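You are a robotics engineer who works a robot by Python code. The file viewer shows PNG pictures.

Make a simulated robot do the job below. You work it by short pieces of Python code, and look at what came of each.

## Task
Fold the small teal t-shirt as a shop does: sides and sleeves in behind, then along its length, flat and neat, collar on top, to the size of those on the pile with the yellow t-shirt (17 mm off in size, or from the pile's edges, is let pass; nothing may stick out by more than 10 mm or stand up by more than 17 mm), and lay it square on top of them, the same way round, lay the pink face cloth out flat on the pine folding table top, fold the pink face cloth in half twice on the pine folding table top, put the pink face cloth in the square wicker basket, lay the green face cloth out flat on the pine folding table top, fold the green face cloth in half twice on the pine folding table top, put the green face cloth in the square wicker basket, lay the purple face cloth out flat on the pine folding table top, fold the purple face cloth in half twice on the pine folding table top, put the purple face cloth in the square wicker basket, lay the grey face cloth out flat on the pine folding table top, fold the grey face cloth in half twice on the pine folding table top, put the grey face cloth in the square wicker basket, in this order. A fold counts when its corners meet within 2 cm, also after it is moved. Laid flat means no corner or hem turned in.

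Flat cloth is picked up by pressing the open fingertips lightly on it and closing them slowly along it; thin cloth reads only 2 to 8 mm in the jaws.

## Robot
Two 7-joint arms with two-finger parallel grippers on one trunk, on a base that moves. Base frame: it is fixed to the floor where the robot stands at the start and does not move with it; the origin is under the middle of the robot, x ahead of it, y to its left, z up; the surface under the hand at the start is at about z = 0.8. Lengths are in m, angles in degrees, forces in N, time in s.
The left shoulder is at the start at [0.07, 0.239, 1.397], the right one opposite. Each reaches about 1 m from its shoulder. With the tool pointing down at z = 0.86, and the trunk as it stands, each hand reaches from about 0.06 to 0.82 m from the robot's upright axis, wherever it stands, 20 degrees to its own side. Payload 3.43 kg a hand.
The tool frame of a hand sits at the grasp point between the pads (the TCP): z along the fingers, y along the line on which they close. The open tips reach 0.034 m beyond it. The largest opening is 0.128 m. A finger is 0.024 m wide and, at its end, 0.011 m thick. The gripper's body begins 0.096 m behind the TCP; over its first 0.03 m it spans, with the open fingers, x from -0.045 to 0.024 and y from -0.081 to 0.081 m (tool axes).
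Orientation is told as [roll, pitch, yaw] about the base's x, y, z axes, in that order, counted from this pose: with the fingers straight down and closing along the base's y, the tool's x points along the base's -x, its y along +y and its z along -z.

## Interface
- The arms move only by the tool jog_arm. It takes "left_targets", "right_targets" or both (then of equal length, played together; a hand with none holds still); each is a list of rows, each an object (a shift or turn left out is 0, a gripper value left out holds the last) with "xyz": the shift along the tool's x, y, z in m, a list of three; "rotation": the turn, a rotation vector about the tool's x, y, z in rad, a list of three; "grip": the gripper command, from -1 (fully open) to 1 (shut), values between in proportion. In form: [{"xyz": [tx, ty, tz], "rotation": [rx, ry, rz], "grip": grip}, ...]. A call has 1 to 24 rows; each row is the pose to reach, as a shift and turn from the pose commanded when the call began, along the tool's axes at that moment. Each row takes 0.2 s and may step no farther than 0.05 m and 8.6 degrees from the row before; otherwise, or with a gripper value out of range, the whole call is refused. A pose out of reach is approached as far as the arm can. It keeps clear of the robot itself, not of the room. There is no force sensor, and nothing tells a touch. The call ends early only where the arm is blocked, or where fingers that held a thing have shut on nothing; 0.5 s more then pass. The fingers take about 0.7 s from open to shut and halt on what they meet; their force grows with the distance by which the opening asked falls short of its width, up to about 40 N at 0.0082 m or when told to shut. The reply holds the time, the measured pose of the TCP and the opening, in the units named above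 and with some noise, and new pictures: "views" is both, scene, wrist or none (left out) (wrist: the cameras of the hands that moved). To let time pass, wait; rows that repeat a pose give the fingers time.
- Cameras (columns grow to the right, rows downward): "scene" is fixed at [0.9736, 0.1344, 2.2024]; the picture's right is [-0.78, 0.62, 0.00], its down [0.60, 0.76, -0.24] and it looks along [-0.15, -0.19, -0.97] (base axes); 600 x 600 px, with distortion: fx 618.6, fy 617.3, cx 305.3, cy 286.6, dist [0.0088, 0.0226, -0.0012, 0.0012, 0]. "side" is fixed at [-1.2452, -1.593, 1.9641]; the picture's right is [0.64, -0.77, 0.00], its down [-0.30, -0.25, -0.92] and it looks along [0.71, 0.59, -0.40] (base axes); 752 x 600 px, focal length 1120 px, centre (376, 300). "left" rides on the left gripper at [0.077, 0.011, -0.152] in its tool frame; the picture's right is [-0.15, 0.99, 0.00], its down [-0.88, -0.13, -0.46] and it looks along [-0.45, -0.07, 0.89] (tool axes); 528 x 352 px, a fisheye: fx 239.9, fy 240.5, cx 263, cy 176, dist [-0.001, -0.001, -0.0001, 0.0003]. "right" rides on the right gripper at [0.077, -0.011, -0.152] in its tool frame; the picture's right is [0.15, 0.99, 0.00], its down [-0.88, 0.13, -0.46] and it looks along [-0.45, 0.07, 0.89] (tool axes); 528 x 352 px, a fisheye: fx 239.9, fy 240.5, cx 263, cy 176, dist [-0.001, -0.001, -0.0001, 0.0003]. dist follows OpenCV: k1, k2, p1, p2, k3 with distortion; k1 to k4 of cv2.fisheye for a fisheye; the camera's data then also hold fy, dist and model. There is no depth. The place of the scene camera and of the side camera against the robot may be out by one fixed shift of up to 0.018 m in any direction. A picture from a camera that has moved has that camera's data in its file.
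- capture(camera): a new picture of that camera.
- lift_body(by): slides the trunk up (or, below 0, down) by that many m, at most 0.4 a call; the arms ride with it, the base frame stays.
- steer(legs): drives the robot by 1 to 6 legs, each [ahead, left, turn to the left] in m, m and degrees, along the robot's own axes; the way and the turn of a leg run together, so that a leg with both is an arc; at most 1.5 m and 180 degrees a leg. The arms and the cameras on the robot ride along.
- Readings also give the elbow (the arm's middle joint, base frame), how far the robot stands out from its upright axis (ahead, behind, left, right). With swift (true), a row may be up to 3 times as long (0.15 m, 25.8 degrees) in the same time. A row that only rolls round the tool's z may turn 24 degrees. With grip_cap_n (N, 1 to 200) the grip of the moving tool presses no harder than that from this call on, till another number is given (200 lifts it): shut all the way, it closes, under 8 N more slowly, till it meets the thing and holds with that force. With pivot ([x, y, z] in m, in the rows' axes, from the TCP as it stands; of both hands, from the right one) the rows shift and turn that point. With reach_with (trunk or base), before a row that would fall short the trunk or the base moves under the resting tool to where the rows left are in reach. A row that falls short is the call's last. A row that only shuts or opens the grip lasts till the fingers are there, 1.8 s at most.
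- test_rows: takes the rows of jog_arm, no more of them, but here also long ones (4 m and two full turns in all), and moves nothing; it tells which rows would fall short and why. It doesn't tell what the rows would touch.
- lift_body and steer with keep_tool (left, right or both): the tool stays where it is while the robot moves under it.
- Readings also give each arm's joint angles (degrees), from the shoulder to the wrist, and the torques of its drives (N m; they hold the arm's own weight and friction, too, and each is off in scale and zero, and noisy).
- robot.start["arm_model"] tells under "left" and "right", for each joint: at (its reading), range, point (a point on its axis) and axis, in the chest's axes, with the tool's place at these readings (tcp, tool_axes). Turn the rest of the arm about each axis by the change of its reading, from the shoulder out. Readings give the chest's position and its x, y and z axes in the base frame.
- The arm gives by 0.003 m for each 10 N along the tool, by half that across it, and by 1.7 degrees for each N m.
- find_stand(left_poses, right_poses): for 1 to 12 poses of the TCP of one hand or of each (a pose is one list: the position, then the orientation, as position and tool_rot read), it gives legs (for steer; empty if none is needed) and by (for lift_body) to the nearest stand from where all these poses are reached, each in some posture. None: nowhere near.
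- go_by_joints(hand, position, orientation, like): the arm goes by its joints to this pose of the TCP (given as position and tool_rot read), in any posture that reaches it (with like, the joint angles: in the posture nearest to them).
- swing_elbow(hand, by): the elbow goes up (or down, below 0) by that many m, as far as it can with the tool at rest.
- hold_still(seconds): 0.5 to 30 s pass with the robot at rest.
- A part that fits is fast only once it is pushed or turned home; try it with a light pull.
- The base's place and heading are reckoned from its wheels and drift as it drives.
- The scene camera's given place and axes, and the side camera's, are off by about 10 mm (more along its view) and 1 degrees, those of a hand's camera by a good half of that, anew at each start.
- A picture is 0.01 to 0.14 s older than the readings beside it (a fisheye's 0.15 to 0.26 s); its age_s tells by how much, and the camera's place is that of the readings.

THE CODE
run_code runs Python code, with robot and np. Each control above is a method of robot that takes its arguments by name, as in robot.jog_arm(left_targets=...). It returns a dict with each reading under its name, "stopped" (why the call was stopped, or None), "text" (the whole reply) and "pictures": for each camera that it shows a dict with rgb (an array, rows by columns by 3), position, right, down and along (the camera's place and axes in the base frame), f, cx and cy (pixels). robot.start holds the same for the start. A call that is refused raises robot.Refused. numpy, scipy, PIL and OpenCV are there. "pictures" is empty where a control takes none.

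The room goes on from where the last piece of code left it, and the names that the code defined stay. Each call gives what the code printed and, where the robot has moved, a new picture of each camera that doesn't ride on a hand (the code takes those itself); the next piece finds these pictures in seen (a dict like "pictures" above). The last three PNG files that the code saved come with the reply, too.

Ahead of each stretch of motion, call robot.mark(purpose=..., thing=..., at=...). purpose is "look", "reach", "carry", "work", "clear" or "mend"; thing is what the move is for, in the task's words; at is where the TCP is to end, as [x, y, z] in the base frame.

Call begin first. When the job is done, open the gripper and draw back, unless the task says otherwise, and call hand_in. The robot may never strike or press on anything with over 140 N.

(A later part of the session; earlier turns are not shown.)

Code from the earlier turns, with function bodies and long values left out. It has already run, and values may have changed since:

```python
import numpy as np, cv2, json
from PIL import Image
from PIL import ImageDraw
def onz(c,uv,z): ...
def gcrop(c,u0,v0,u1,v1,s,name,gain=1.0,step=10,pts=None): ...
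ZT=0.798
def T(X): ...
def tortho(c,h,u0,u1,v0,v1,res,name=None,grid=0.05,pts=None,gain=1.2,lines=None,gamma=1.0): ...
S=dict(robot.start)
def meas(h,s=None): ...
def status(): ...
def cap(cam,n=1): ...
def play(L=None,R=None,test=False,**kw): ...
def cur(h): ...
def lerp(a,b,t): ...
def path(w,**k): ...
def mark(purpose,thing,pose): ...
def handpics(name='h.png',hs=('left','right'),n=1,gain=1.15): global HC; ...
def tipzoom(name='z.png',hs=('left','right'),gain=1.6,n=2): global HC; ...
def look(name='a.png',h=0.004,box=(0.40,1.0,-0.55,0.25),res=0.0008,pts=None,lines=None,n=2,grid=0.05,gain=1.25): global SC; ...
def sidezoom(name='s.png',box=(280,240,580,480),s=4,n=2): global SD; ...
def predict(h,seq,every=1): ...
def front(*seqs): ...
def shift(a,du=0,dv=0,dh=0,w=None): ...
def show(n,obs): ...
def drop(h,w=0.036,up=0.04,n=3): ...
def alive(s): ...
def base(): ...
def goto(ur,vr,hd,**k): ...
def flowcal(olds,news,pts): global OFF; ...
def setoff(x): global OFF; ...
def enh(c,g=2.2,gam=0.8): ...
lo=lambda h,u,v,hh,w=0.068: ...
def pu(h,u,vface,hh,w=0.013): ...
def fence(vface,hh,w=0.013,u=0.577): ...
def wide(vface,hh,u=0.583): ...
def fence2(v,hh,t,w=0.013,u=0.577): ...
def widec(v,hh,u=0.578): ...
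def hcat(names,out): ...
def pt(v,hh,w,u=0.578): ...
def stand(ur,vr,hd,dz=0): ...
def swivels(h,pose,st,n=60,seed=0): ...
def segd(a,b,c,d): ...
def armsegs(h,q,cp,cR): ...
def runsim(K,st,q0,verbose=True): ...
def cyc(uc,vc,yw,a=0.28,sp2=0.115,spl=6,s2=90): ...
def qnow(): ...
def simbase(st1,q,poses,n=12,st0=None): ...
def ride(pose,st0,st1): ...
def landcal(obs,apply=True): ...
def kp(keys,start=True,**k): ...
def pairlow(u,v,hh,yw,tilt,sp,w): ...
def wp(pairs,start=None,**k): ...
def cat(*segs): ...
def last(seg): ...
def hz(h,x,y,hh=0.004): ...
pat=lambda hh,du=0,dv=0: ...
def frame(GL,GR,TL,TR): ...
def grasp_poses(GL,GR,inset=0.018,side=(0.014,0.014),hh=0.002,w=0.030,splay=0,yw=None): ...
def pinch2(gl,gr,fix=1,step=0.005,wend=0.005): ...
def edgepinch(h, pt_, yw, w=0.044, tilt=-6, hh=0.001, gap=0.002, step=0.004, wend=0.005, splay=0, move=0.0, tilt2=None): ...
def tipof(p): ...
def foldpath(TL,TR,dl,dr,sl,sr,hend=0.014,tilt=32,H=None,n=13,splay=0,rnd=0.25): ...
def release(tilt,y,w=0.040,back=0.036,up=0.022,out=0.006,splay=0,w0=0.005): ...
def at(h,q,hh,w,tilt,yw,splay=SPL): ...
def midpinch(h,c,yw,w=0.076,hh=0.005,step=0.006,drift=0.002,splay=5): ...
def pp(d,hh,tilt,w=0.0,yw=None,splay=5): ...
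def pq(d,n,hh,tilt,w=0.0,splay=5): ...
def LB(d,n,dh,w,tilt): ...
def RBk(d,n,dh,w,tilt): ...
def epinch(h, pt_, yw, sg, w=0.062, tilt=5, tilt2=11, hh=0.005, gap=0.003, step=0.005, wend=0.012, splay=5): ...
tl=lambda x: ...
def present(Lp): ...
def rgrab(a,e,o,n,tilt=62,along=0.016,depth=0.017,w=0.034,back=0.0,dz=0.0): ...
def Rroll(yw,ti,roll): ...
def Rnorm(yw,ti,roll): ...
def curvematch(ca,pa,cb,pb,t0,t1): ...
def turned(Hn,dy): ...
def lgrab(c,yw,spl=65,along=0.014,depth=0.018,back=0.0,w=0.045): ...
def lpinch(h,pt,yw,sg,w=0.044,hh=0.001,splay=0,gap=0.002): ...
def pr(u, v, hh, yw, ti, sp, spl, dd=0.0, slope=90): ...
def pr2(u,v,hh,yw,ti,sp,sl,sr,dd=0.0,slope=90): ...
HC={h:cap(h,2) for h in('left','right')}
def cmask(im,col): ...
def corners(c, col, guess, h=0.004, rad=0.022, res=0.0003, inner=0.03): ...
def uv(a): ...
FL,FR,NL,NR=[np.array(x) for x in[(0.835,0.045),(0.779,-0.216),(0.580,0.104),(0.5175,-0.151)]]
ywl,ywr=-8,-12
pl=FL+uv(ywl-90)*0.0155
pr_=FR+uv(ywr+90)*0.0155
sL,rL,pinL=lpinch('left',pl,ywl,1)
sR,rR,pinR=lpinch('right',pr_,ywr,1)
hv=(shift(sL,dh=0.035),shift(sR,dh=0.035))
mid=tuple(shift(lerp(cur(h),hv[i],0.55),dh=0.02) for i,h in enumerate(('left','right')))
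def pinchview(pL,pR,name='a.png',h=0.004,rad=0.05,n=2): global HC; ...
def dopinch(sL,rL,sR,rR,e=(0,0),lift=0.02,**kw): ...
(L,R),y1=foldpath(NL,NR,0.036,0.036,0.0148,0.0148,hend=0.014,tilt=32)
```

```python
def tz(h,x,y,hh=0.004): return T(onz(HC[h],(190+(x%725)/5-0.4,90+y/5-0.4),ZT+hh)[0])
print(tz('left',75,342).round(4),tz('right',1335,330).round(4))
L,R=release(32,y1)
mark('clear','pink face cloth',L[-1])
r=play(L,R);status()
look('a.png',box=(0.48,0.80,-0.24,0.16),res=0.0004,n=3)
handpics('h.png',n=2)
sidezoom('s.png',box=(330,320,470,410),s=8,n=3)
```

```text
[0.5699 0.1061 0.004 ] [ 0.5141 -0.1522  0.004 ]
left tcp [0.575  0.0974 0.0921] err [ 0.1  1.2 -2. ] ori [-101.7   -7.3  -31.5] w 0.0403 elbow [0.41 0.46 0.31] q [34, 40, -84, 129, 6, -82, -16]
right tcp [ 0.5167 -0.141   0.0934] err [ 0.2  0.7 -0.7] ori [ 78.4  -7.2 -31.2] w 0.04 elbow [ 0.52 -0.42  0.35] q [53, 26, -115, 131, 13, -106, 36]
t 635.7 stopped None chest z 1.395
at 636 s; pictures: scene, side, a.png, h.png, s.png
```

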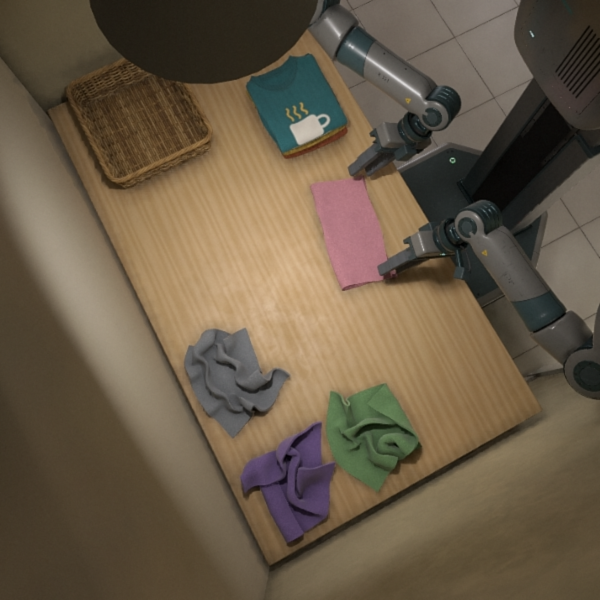

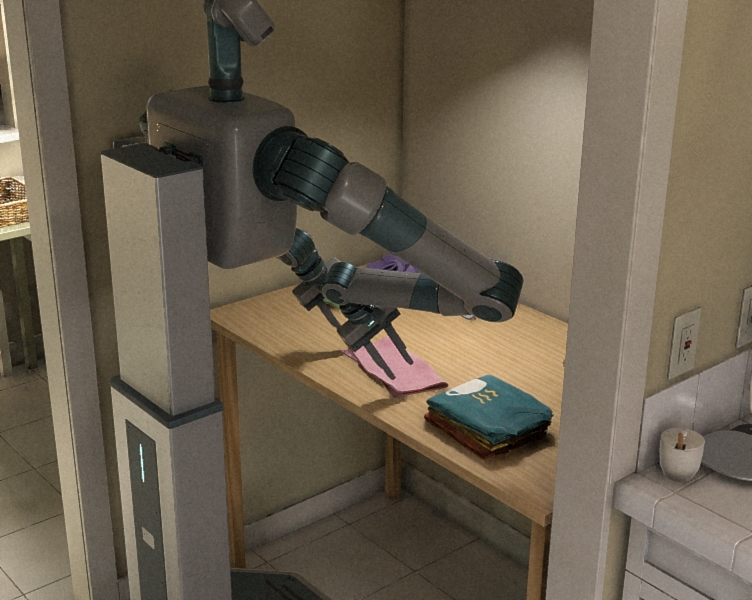

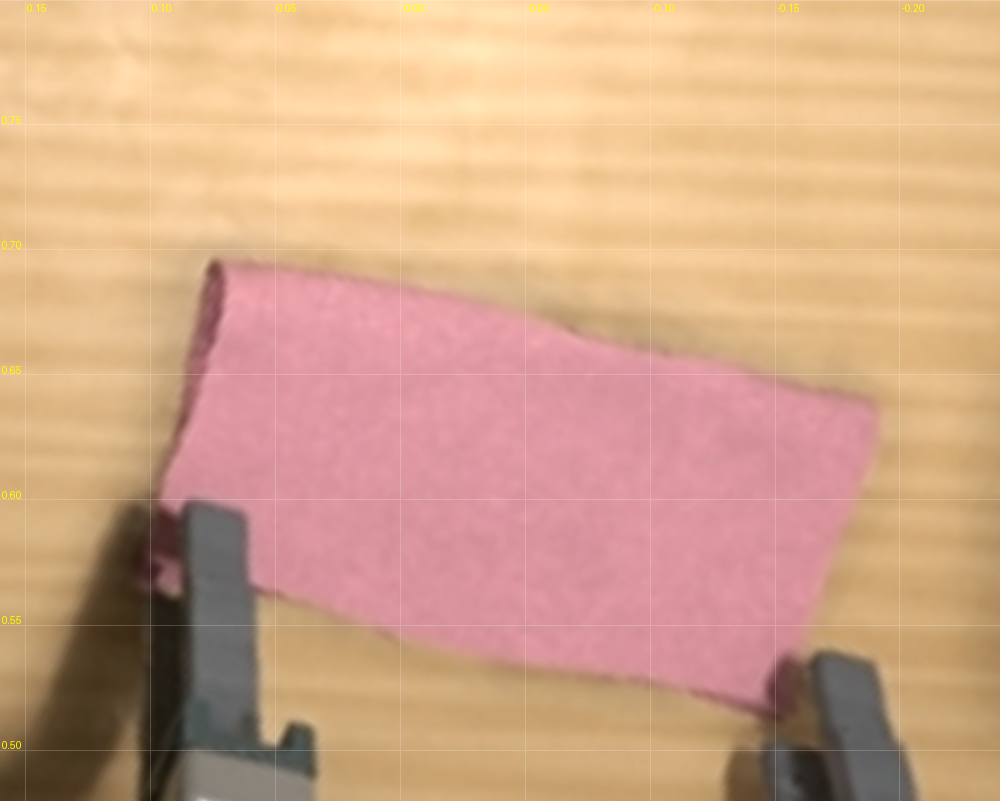

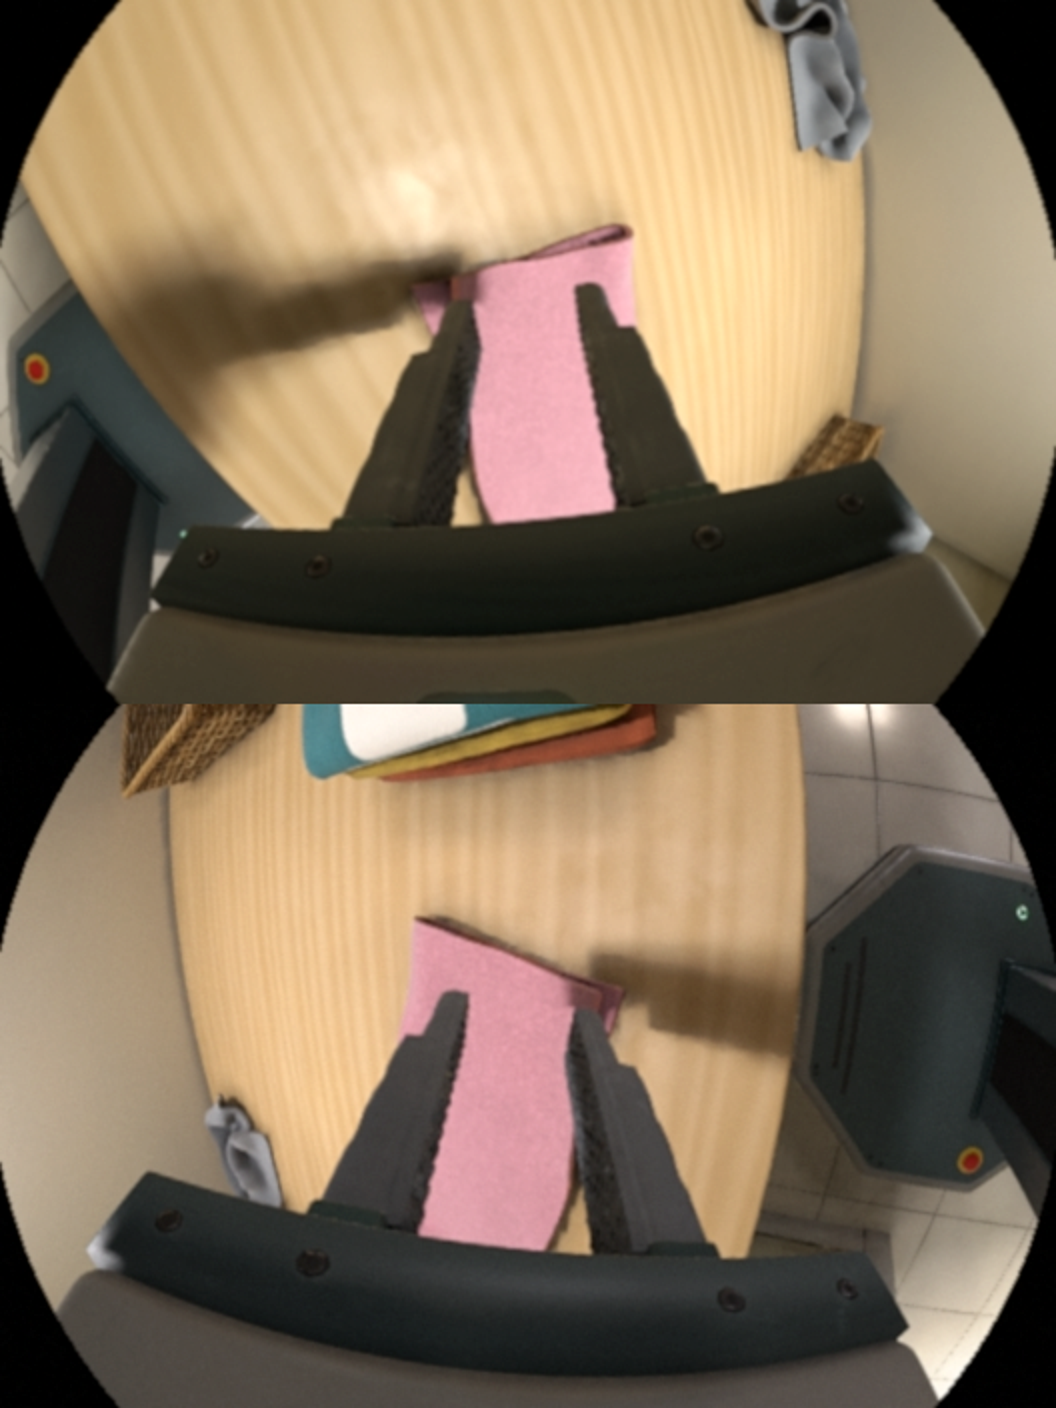

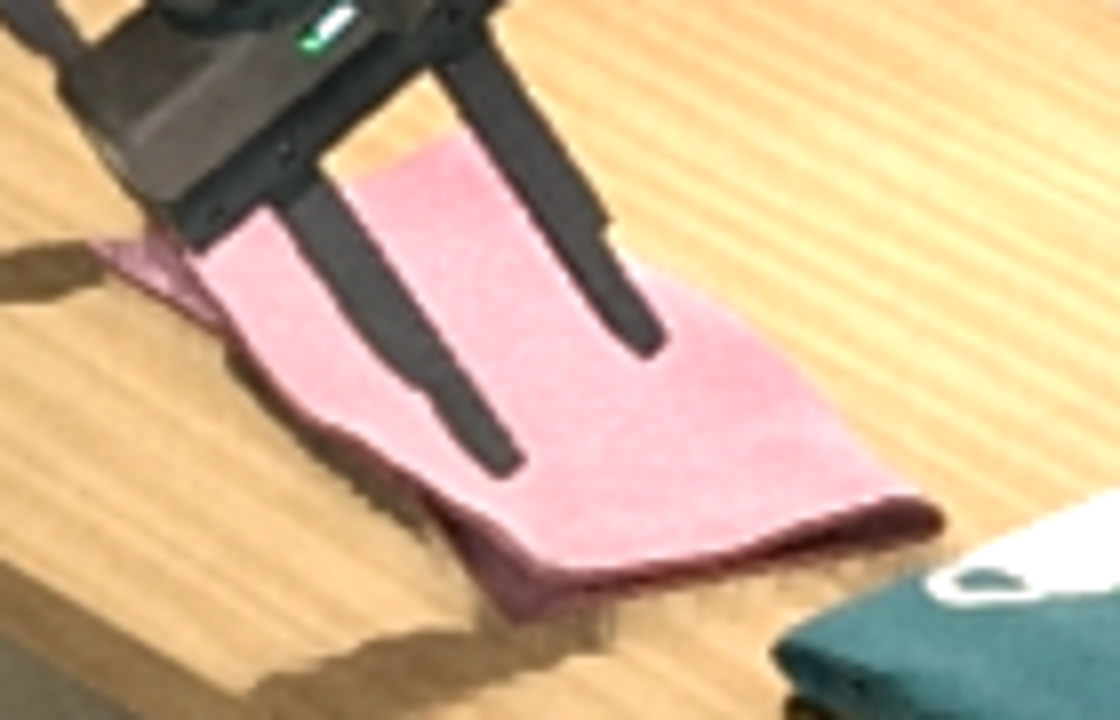

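```python
HC={h:cap(h,4) for h in('left','right')};SC=cap('scene',6);SD=cap('side',6)
gcrop(HC['left'],195,105,325,195,9,'a.png',1.5,10)
gcrop(HC['right'],200,95,330,185,9,'b.png',1.5,10)
gcrop(SC,360,250,410,300,16,'s.png',1.8,5)
```

```text
at 636 s; pictures: a.png, b.png, s.png
```

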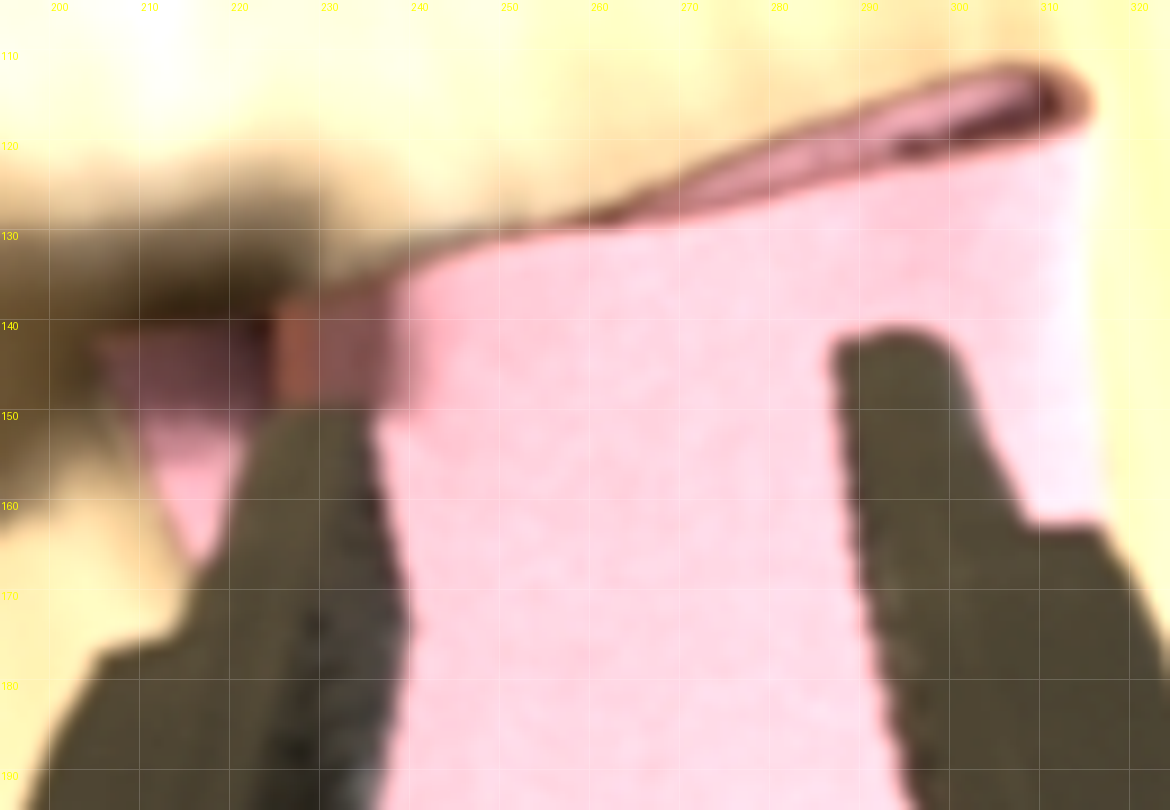

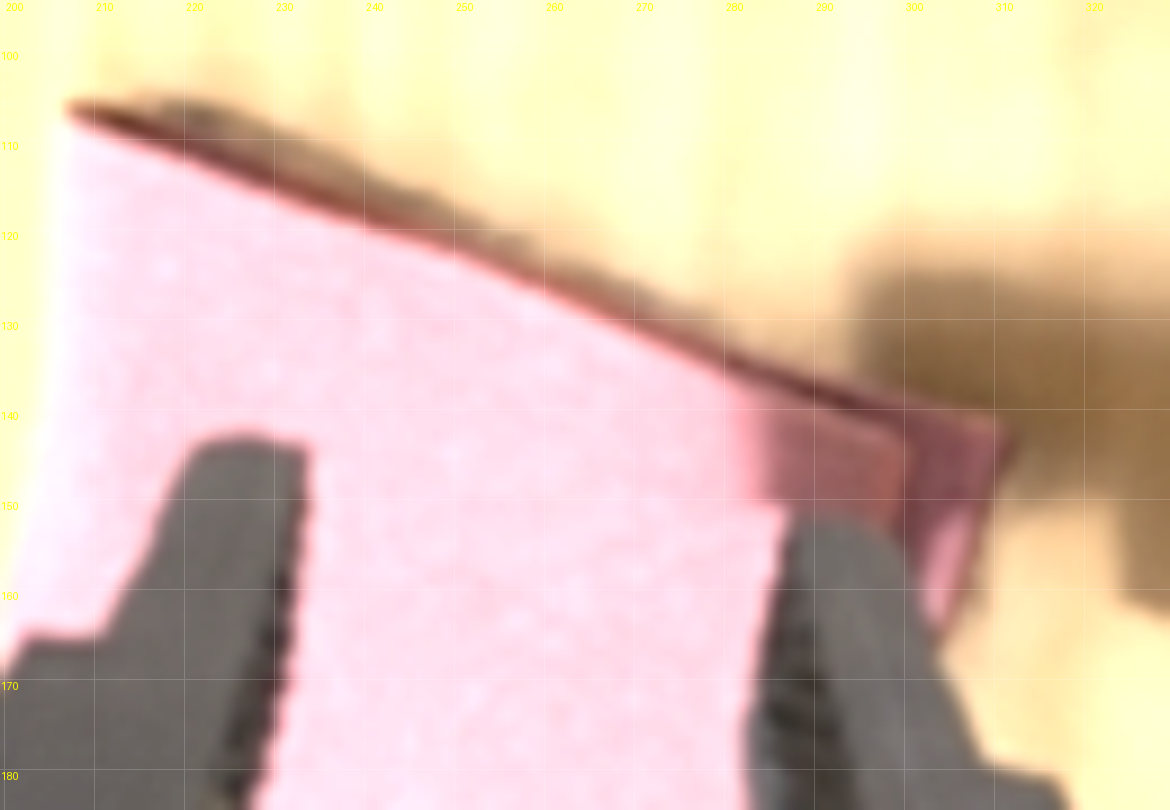

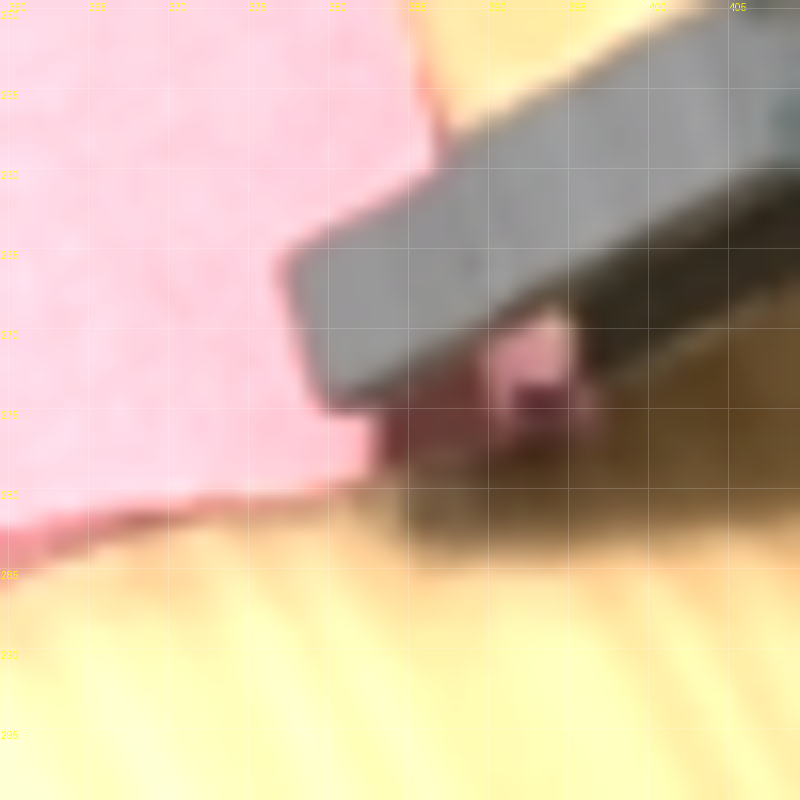

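```python
L_,R_=HC['left'],HC['right']
bl=show('low left',[(L_,(205,142)),(SC,(397,276.5)),(SD,(330+87/8-0.5,320+243/8-0.5))])
tl_=show('top left',[(L_,(226,138)),(SC,(391,276.5)),(SD,(330+148/8-0.5,320+208/8-0.5))])
br=show('low right',[(R_,(312,142)),(SD,(330+520/8-0.5,320+620/8-0.5))])
tr=show('top right',[(R_,(299.5,143)),(SD,(330+540/8-0.5,320+572/8-0.5))])
print('gaps',(tl_-bl).round(4),(tr-br).round(4))
fl=show('fold left',[(L_,(316,116)),(SC,(341.5,290))])
print(T(onz(R_,(207,107),ZT+0.008)[0]))
gcrop(SD,335,335,385,375,20,'s.png',1.3,5)
```

```text
low left [0.5663 0.1088 0.0055] [0.0015 0.0018 0.0007]
top left [0.5833 0.1033 0.0145] [0.0027 0.0028 0.001 ]
low right [ 0.5107 -0.1523  0.0036] [0.0008 0.0008]
top right [ 0.5179 -0.1529  0.0165] [0.0003 0.0003]
gaps [ 0.017  -0.0055  0.0091] [ 0.0072 -0.0006  0.0129]
fold left [0.6971 0.0735 0.014 ] [0.0025 0.0025]
[ 0.63854802 -0.18717836  0.008     ]
at 636 s; pictures: s.png
```

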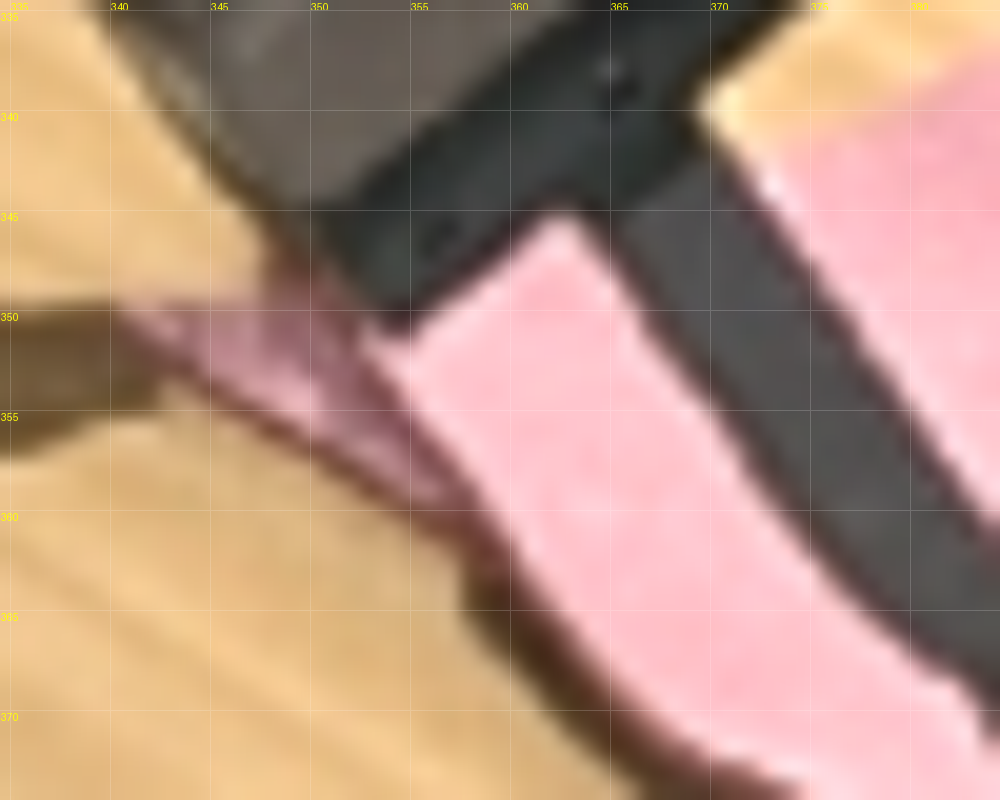

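```python
pt=np.array([0.5792,0.0885])
st,ga,sh,pin=epinch('left',pt,-14,-1,w=0.040,tilt=-2.5,tilt2=-6,hh=0.0068,gap=0.006,step=0.005,wend=0.004,splay=0)
print(pin,tipof(st))
seq=path([cur('left'),shift(lerp(cur('left'),st,0.85),dh=0.028),shift(st,dh=0.018),st],step=0.02,ang=7)
Rw=at('right',(0.62,-0.16),0.09,0.062,5,25,splay=8)
Rs=path([cur('right'),Rw],step=0.02,ang=7)
print(len(seq),len(Rs));predict('left',seq);predict('right',Rs)
mark('mend','pink face cloth',st)
r=play(seq,Rs);status()
HC={h:cap(h,3) for h in('left','right')}
gcrop(HC['left'],205,105,335,195,9,'a.png',2.0,10)
SD=cap('side',6);gcrop(SD,330,320,400,380,14,'s.png',1.4,5)
```

```text
[0.61219005 0.08027466] [0.59280261 0.08510849 0.00767239]
7 9
left elbow v range 0.39 0.46 h min 0.31 end [0.48 0.39 0.32] q [44, 29, -80, 104, 50, -88, -31] res 0.0001
right elbow v range -0.5 -0.43 h min 0.36 end [ 0.56 -0.49  0.52] q [80, 36, -118, 114, 67, -54, -30] res 0.0001
left tcp [0.595  0.085  0.0426] err [0.8 0.3 1. ] ori [-104.1    0.2    2. ] w 0.0403 elbow [0.48 0.4  0.32] q [44, 30, -80, 106, 50, -88, -31]
right tcp [ 0.6189 -0.1647  0.123 ] err [-0.5  0.8 -0.5] ori [115.5   9.4  -0.9] w 0.0621 elbow [ 0.56 -0.5   0.52] q [80, 36, -118, 115, 66, -54, -29]
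t 638.0 stopped None chest z 1.3945
at 638 s; pictures: scene, side, a.png, s.png
```

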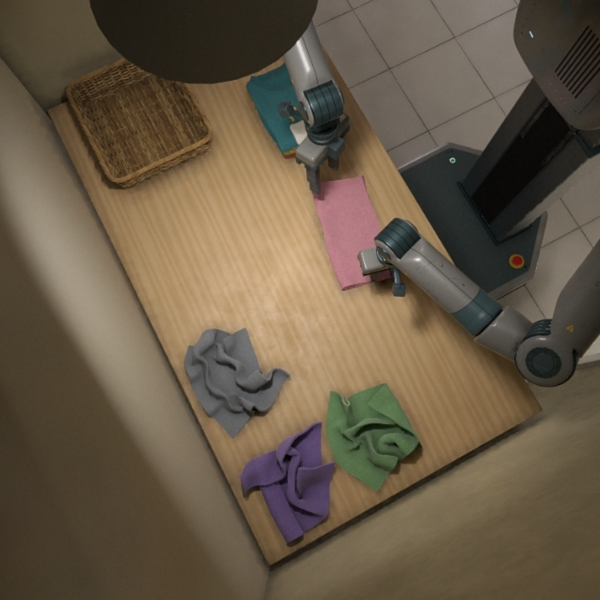

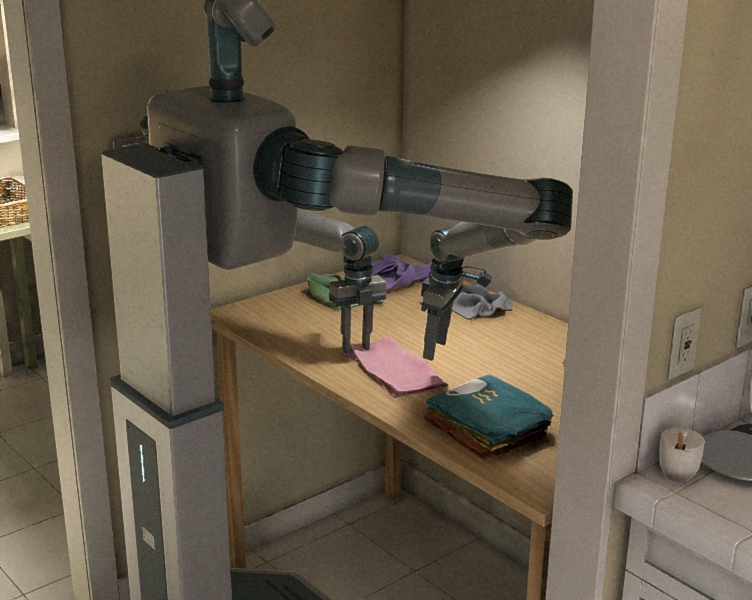

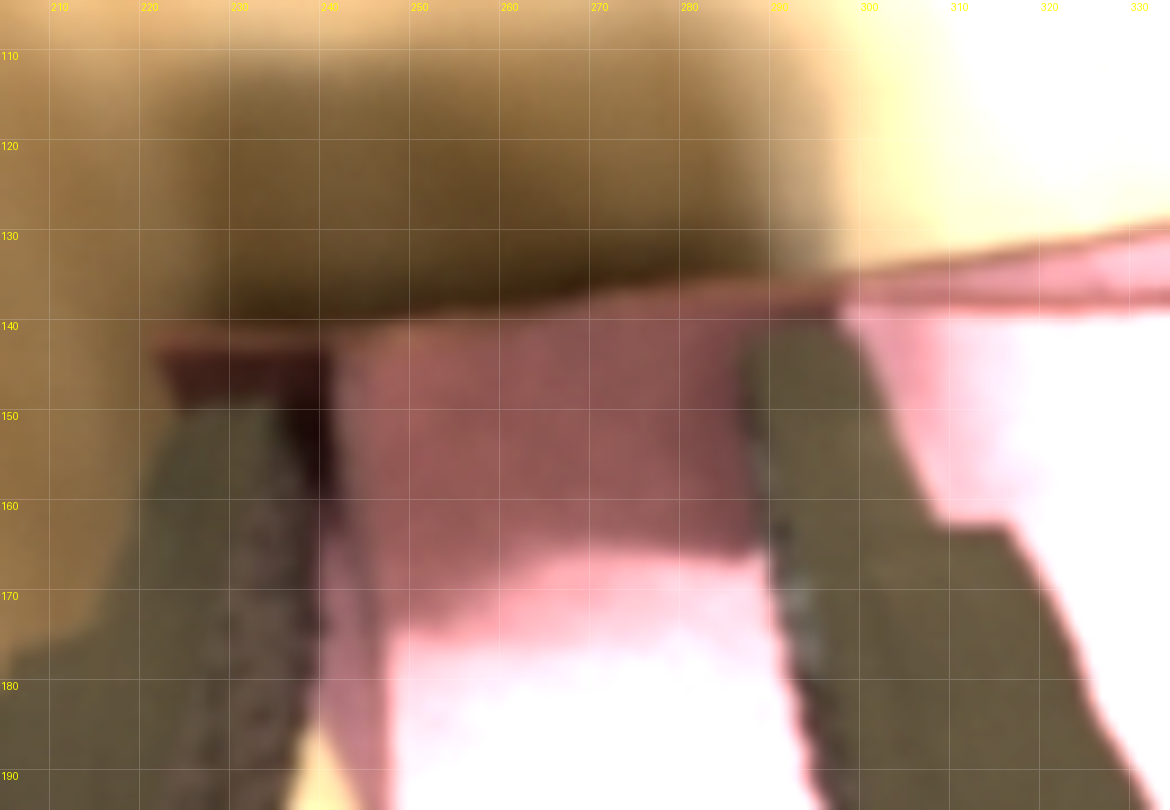

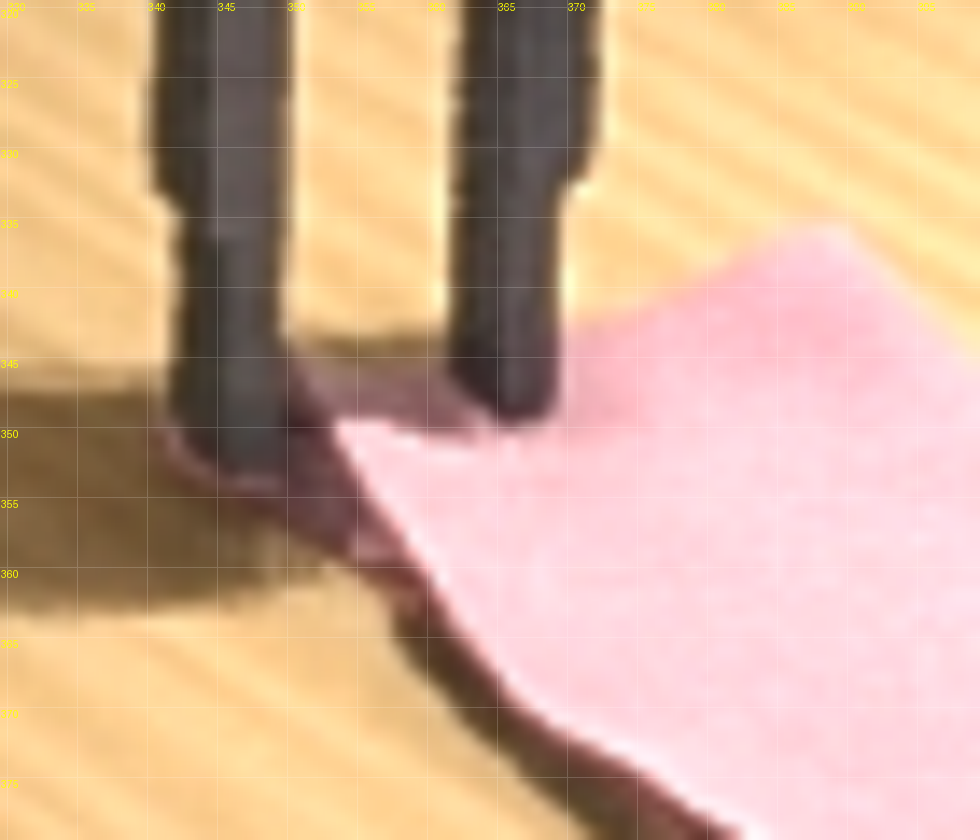

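```python
rows=[shift(p,dh=0.003*min(1,(i+1)/5)) for i,p in enumerate(ga+sh)]
e1=uv(-14)
up=[shift(rows[-1],dh=0.003),shift(rows[-1],dh=0.012),shift(rows[-1],dh=0.022)]
r=play(rows+up,None,grip_cap_n=10);status()
HC={h:cap(h,3) for h in('left','right')}
gcrop(HC['left'],195,95,375,195,7,'a.png',1.6,10)
SD=cap('side',6);gcrop(SD,330,310,410,380,13,'s.png',1.4,5)
```

```text
left tcp [0.6138 0.0805 0.0649] err [ 0.1  0.6 -0.9] ori [-104.2    1.4    5.7] w 0.0029 elbow [0.5  0.38 0.33] q [47, 28, -78, 102, 56, -92, -33]
right tcp [ 0.619  -0.1655  0.1231] err [-0.3 -0.  -0.4] ori [115.4   9.3  -1. ] w 0.0621 elbow [ 0.56 -0.5   0.52] q [80, 36, -118, 115, 66, -54, -29]
t 640.7 stopped None chest z 1.3945
at 641 s; pictures: scene, side, a.png, s.png
```

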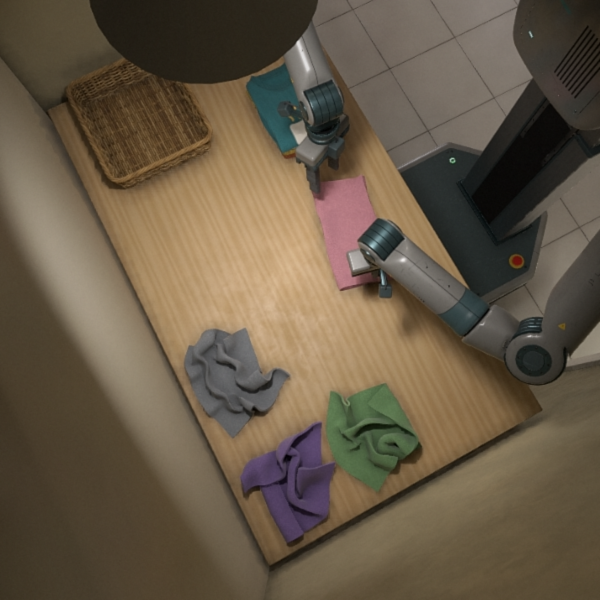

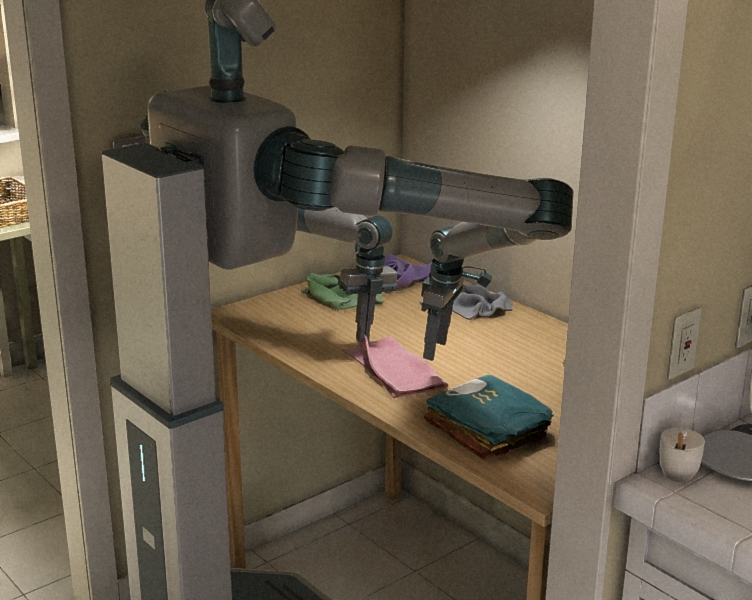

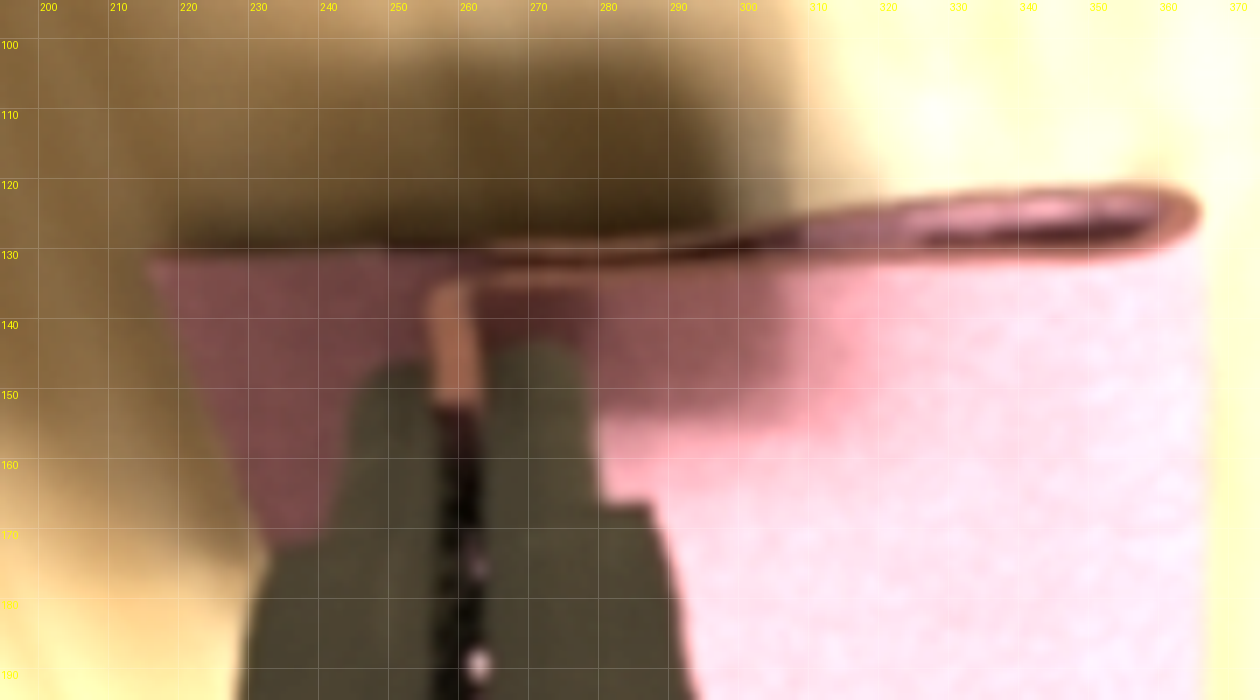

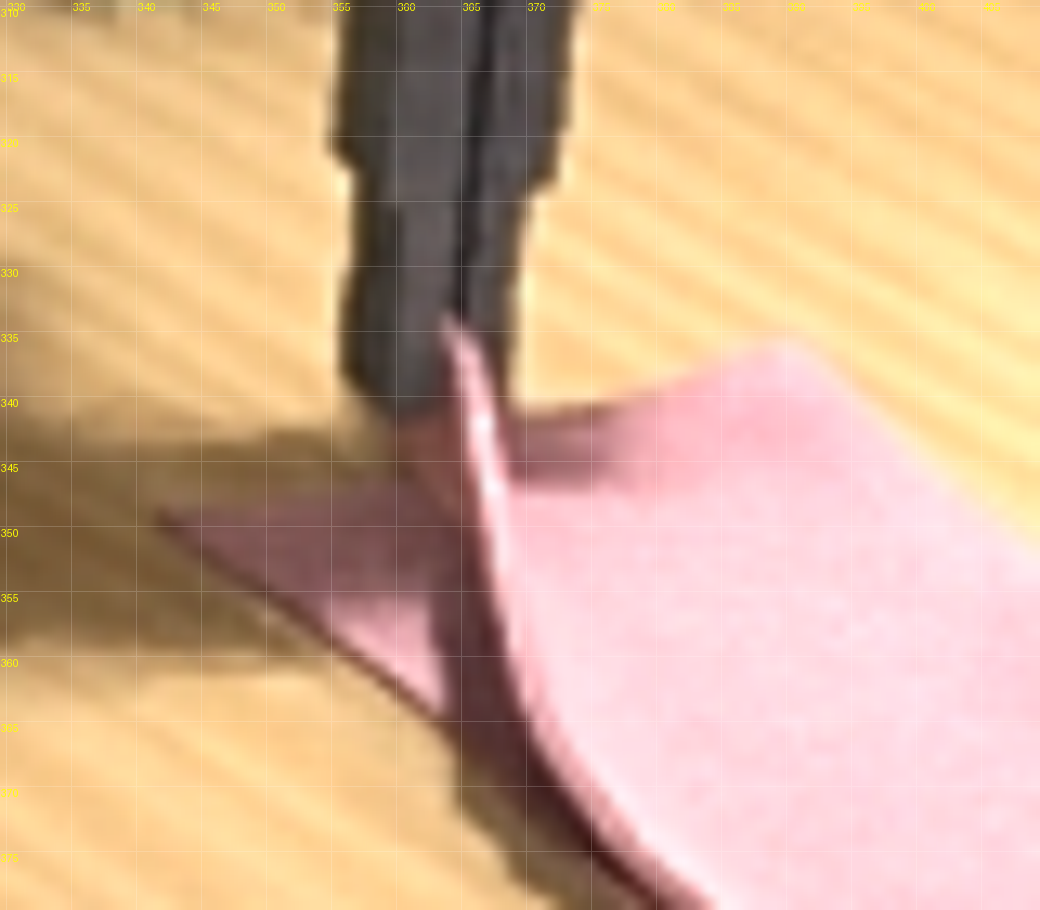

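```python
print(T(onz(HC['left'],(215.5,131.5),ZT+0.004)[0]).round(4),tipof(cur('left')).round(4))
tg=at('left',(0.589,0.0885),0.024,0.0,22,-14,splay=0)
seq=path([cur('left'),at('left',(0.602,0.084),0.040,0.0,8,-14,splay=0),tg],step=0.01,ang=6)
predict('left',seq)
mark('mend','pink face cloth',tg)
r=play(seq,None);status()
HC={h:cap(h,3) for h in('left','right')}
gcrop(HC['left'],195,95,375,195,7,'a.png',1.6,10)
SD=cap('side',6);gcrop(SD,320,310,410,380,12,'s.png',1.4,5)
```

```text
[0.5711 0.1113 0.004 ] [0.6103 0.0808 0.032 ]
left elbow v range 0.39 0.44 h min 0.31 end [0.43 0.44 0.31] q [36, 37, -84, 121, 19, -81, -20] res 0.0
left tcp [0.577  0.0922 0.0539] err [ 0.4  0.6 -1.6] ori [-103.    -5.3  -21.4] w 0.0032 elbow [0.42 0.45 0.3 ] q [36, 37, -84, 121, 19, -81, -20]
right tcp [ 0.6192 -0.1653  0.1229] err [-0.1  0.2 -0.6] ori [115.4   9.3  -1. ] w 0.0621 elbow [ 0.56 -0.5   0.52] q [80, 36, -118, 115, 66, -54, -29]
t 642.4 stopped None chest z 1.3945
at 642 s; pictures: scene, side, a.png, s.png
```

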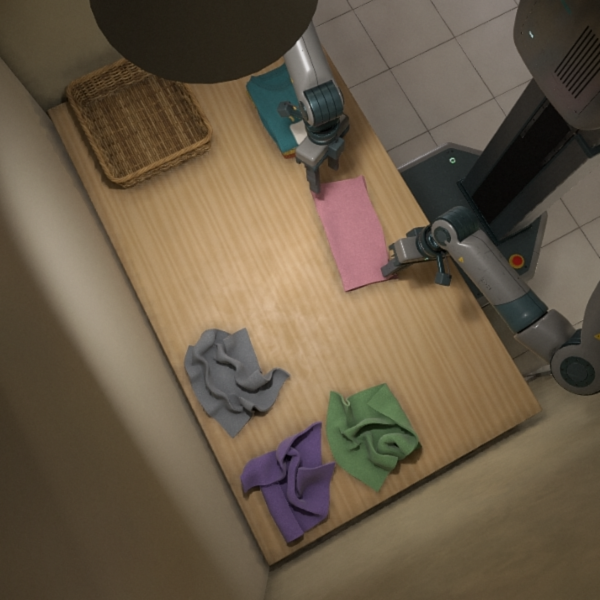

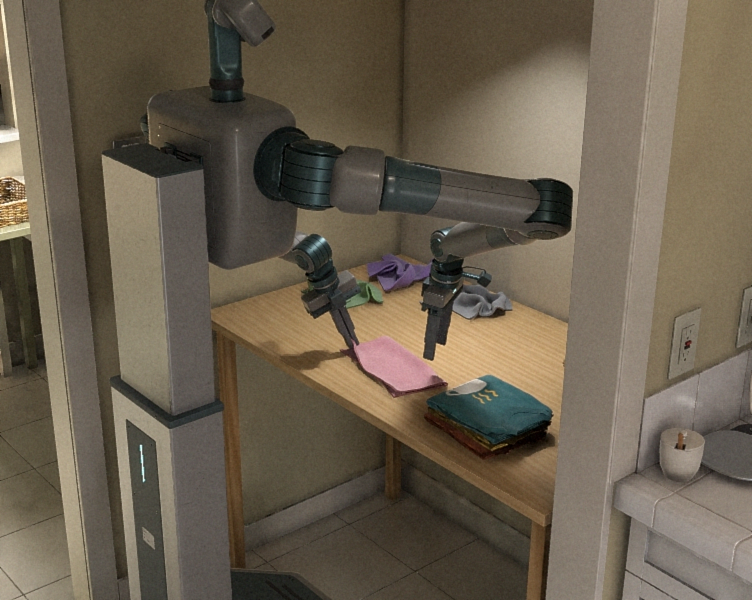

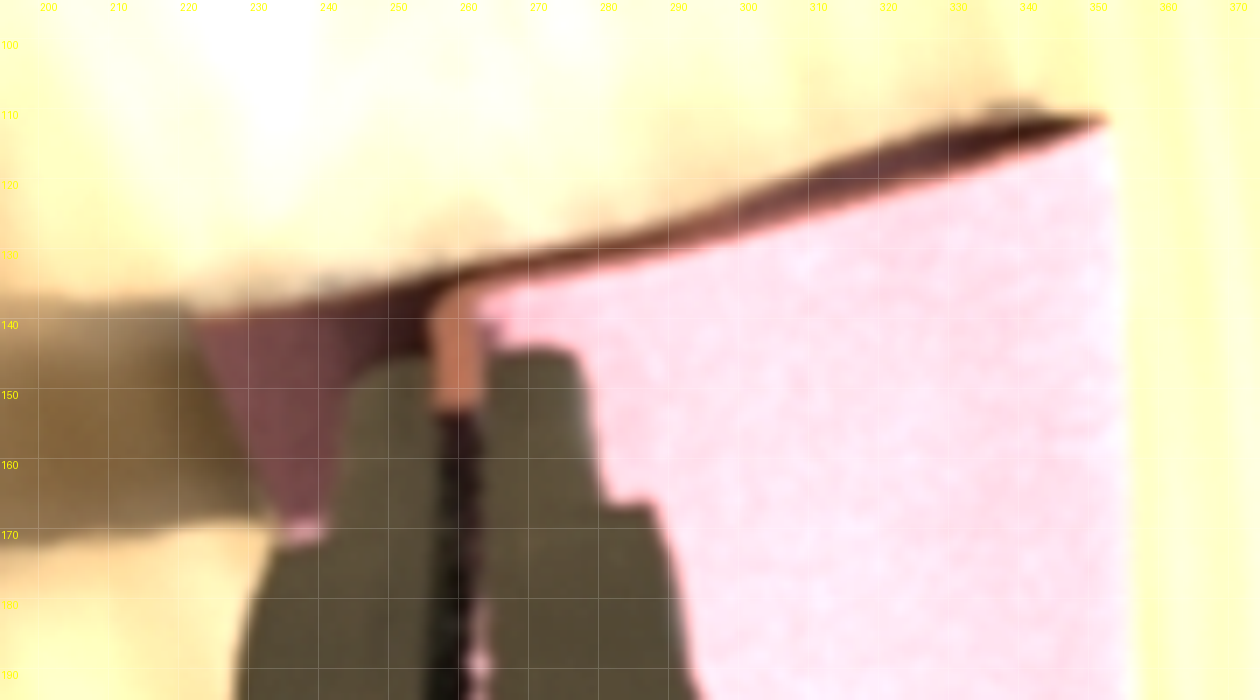

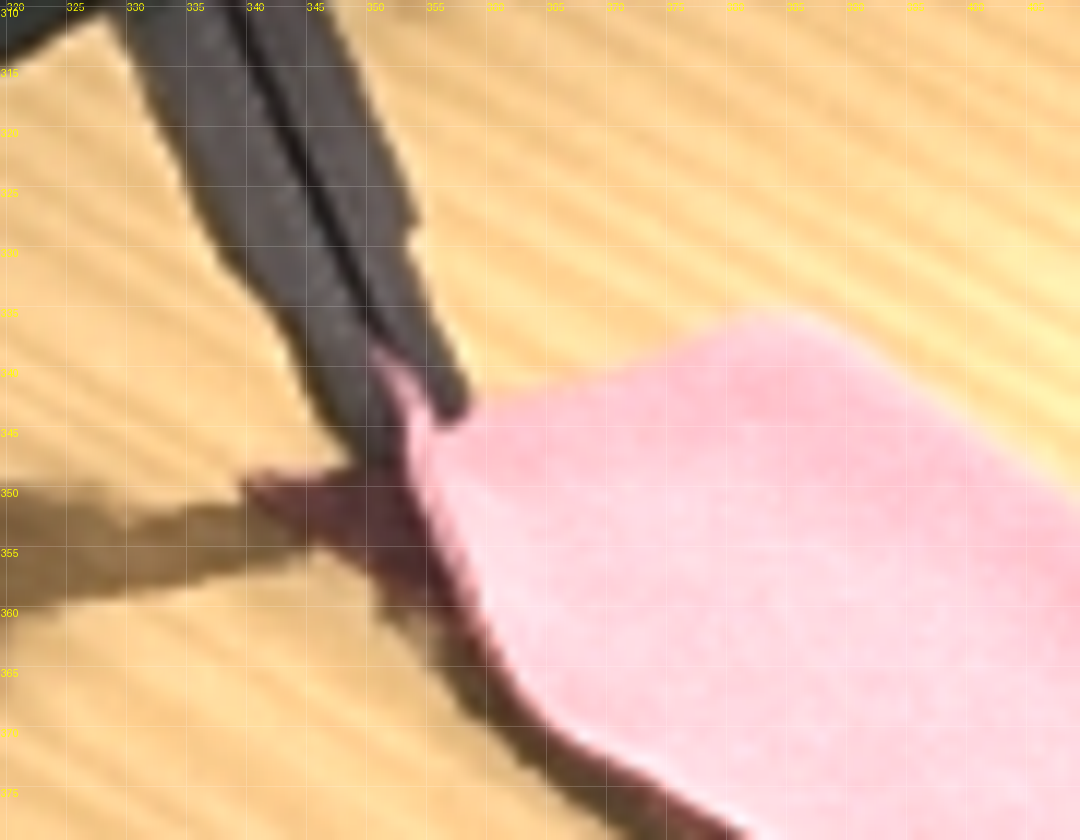

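```python
bl=T(onz(HC['left'],(222,139.5),ZT+0.004)[0]);print(bl.round(4));show('bl',[(HC['left'],(222,139.5)),(SD,(339.5,350))])
t=tipof(meas('left')+(0,));print(t.round(4),'along',(t[:2]-bl[:2])@uv(-14),'side',(t[:2]-bl[:2])@uv(76))
print('fold',T(onz(HC['left'],(353,112),ZT+0.014)[0]).round(4))
```

```text
[0.567  0.1133 0.004 ]
bl [0.5667 0.1134 0.0036] [0.0004 0.0004]
[0.5893 0.089  0.0224] along 0.02752009360153465 side -0.018105932653482062
fold [0.6933 0.0805 0.014 ]
at 642 s; pictures: none, as the robot has not moved
```

```python
q=bl[:2]+uv(-14)*0.0155-uv(76)*0.017
tg=at('left',q,0.0155,0.0,32,-14,splay=0)
seq=path([cur('left'),shift(lerp(cur('left'),tg,0.8),dh=0.005),tg],step=0.006,ang=4)
r=play(seq,None)
Lr,_=release(32,-14,w=0.03,back=0.026,up=0.02,out=0.0,w0=0.003)
mark('clear','pink face cloth',Lr[-1])
r=play(Lr,None);status()
HC={h:cap(h,3) for h in('left','right')}
gcrop(HC['left'],205,95,355,195,8,'a.png',1.6,10)
SD=cap('side',6);gcrop(SD,320,320,460,410,8,'s.png',1.4,5)
look('b.png',box=(0.48,0.80,-0.24,0.16),res=0.0004,n=4)
```

```text
left tcp [0.5464 0.1018 0.0895] err [ 0.   0.9 -2. ] ori [-102.    -7.5  -31.3] w 0.0302 elbow [0.39 0.47 0.3 ] q [31, 41, -85, 132, 3, -84, -15]
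right tcp [ 0.6191 -0.1653  0.123 ] err [-0.2  0.2 -0.5] ori [115.4   9.3  -1. ] w 0.0621 elbow [ 0.56 -0.5   0.52] q [80, 36, -118, 115, 66, -54, -29]
t 645.7 stopped None chest z 1.3948
at 646 s; pictures: scene, side, a.png, s.png, b.png
```

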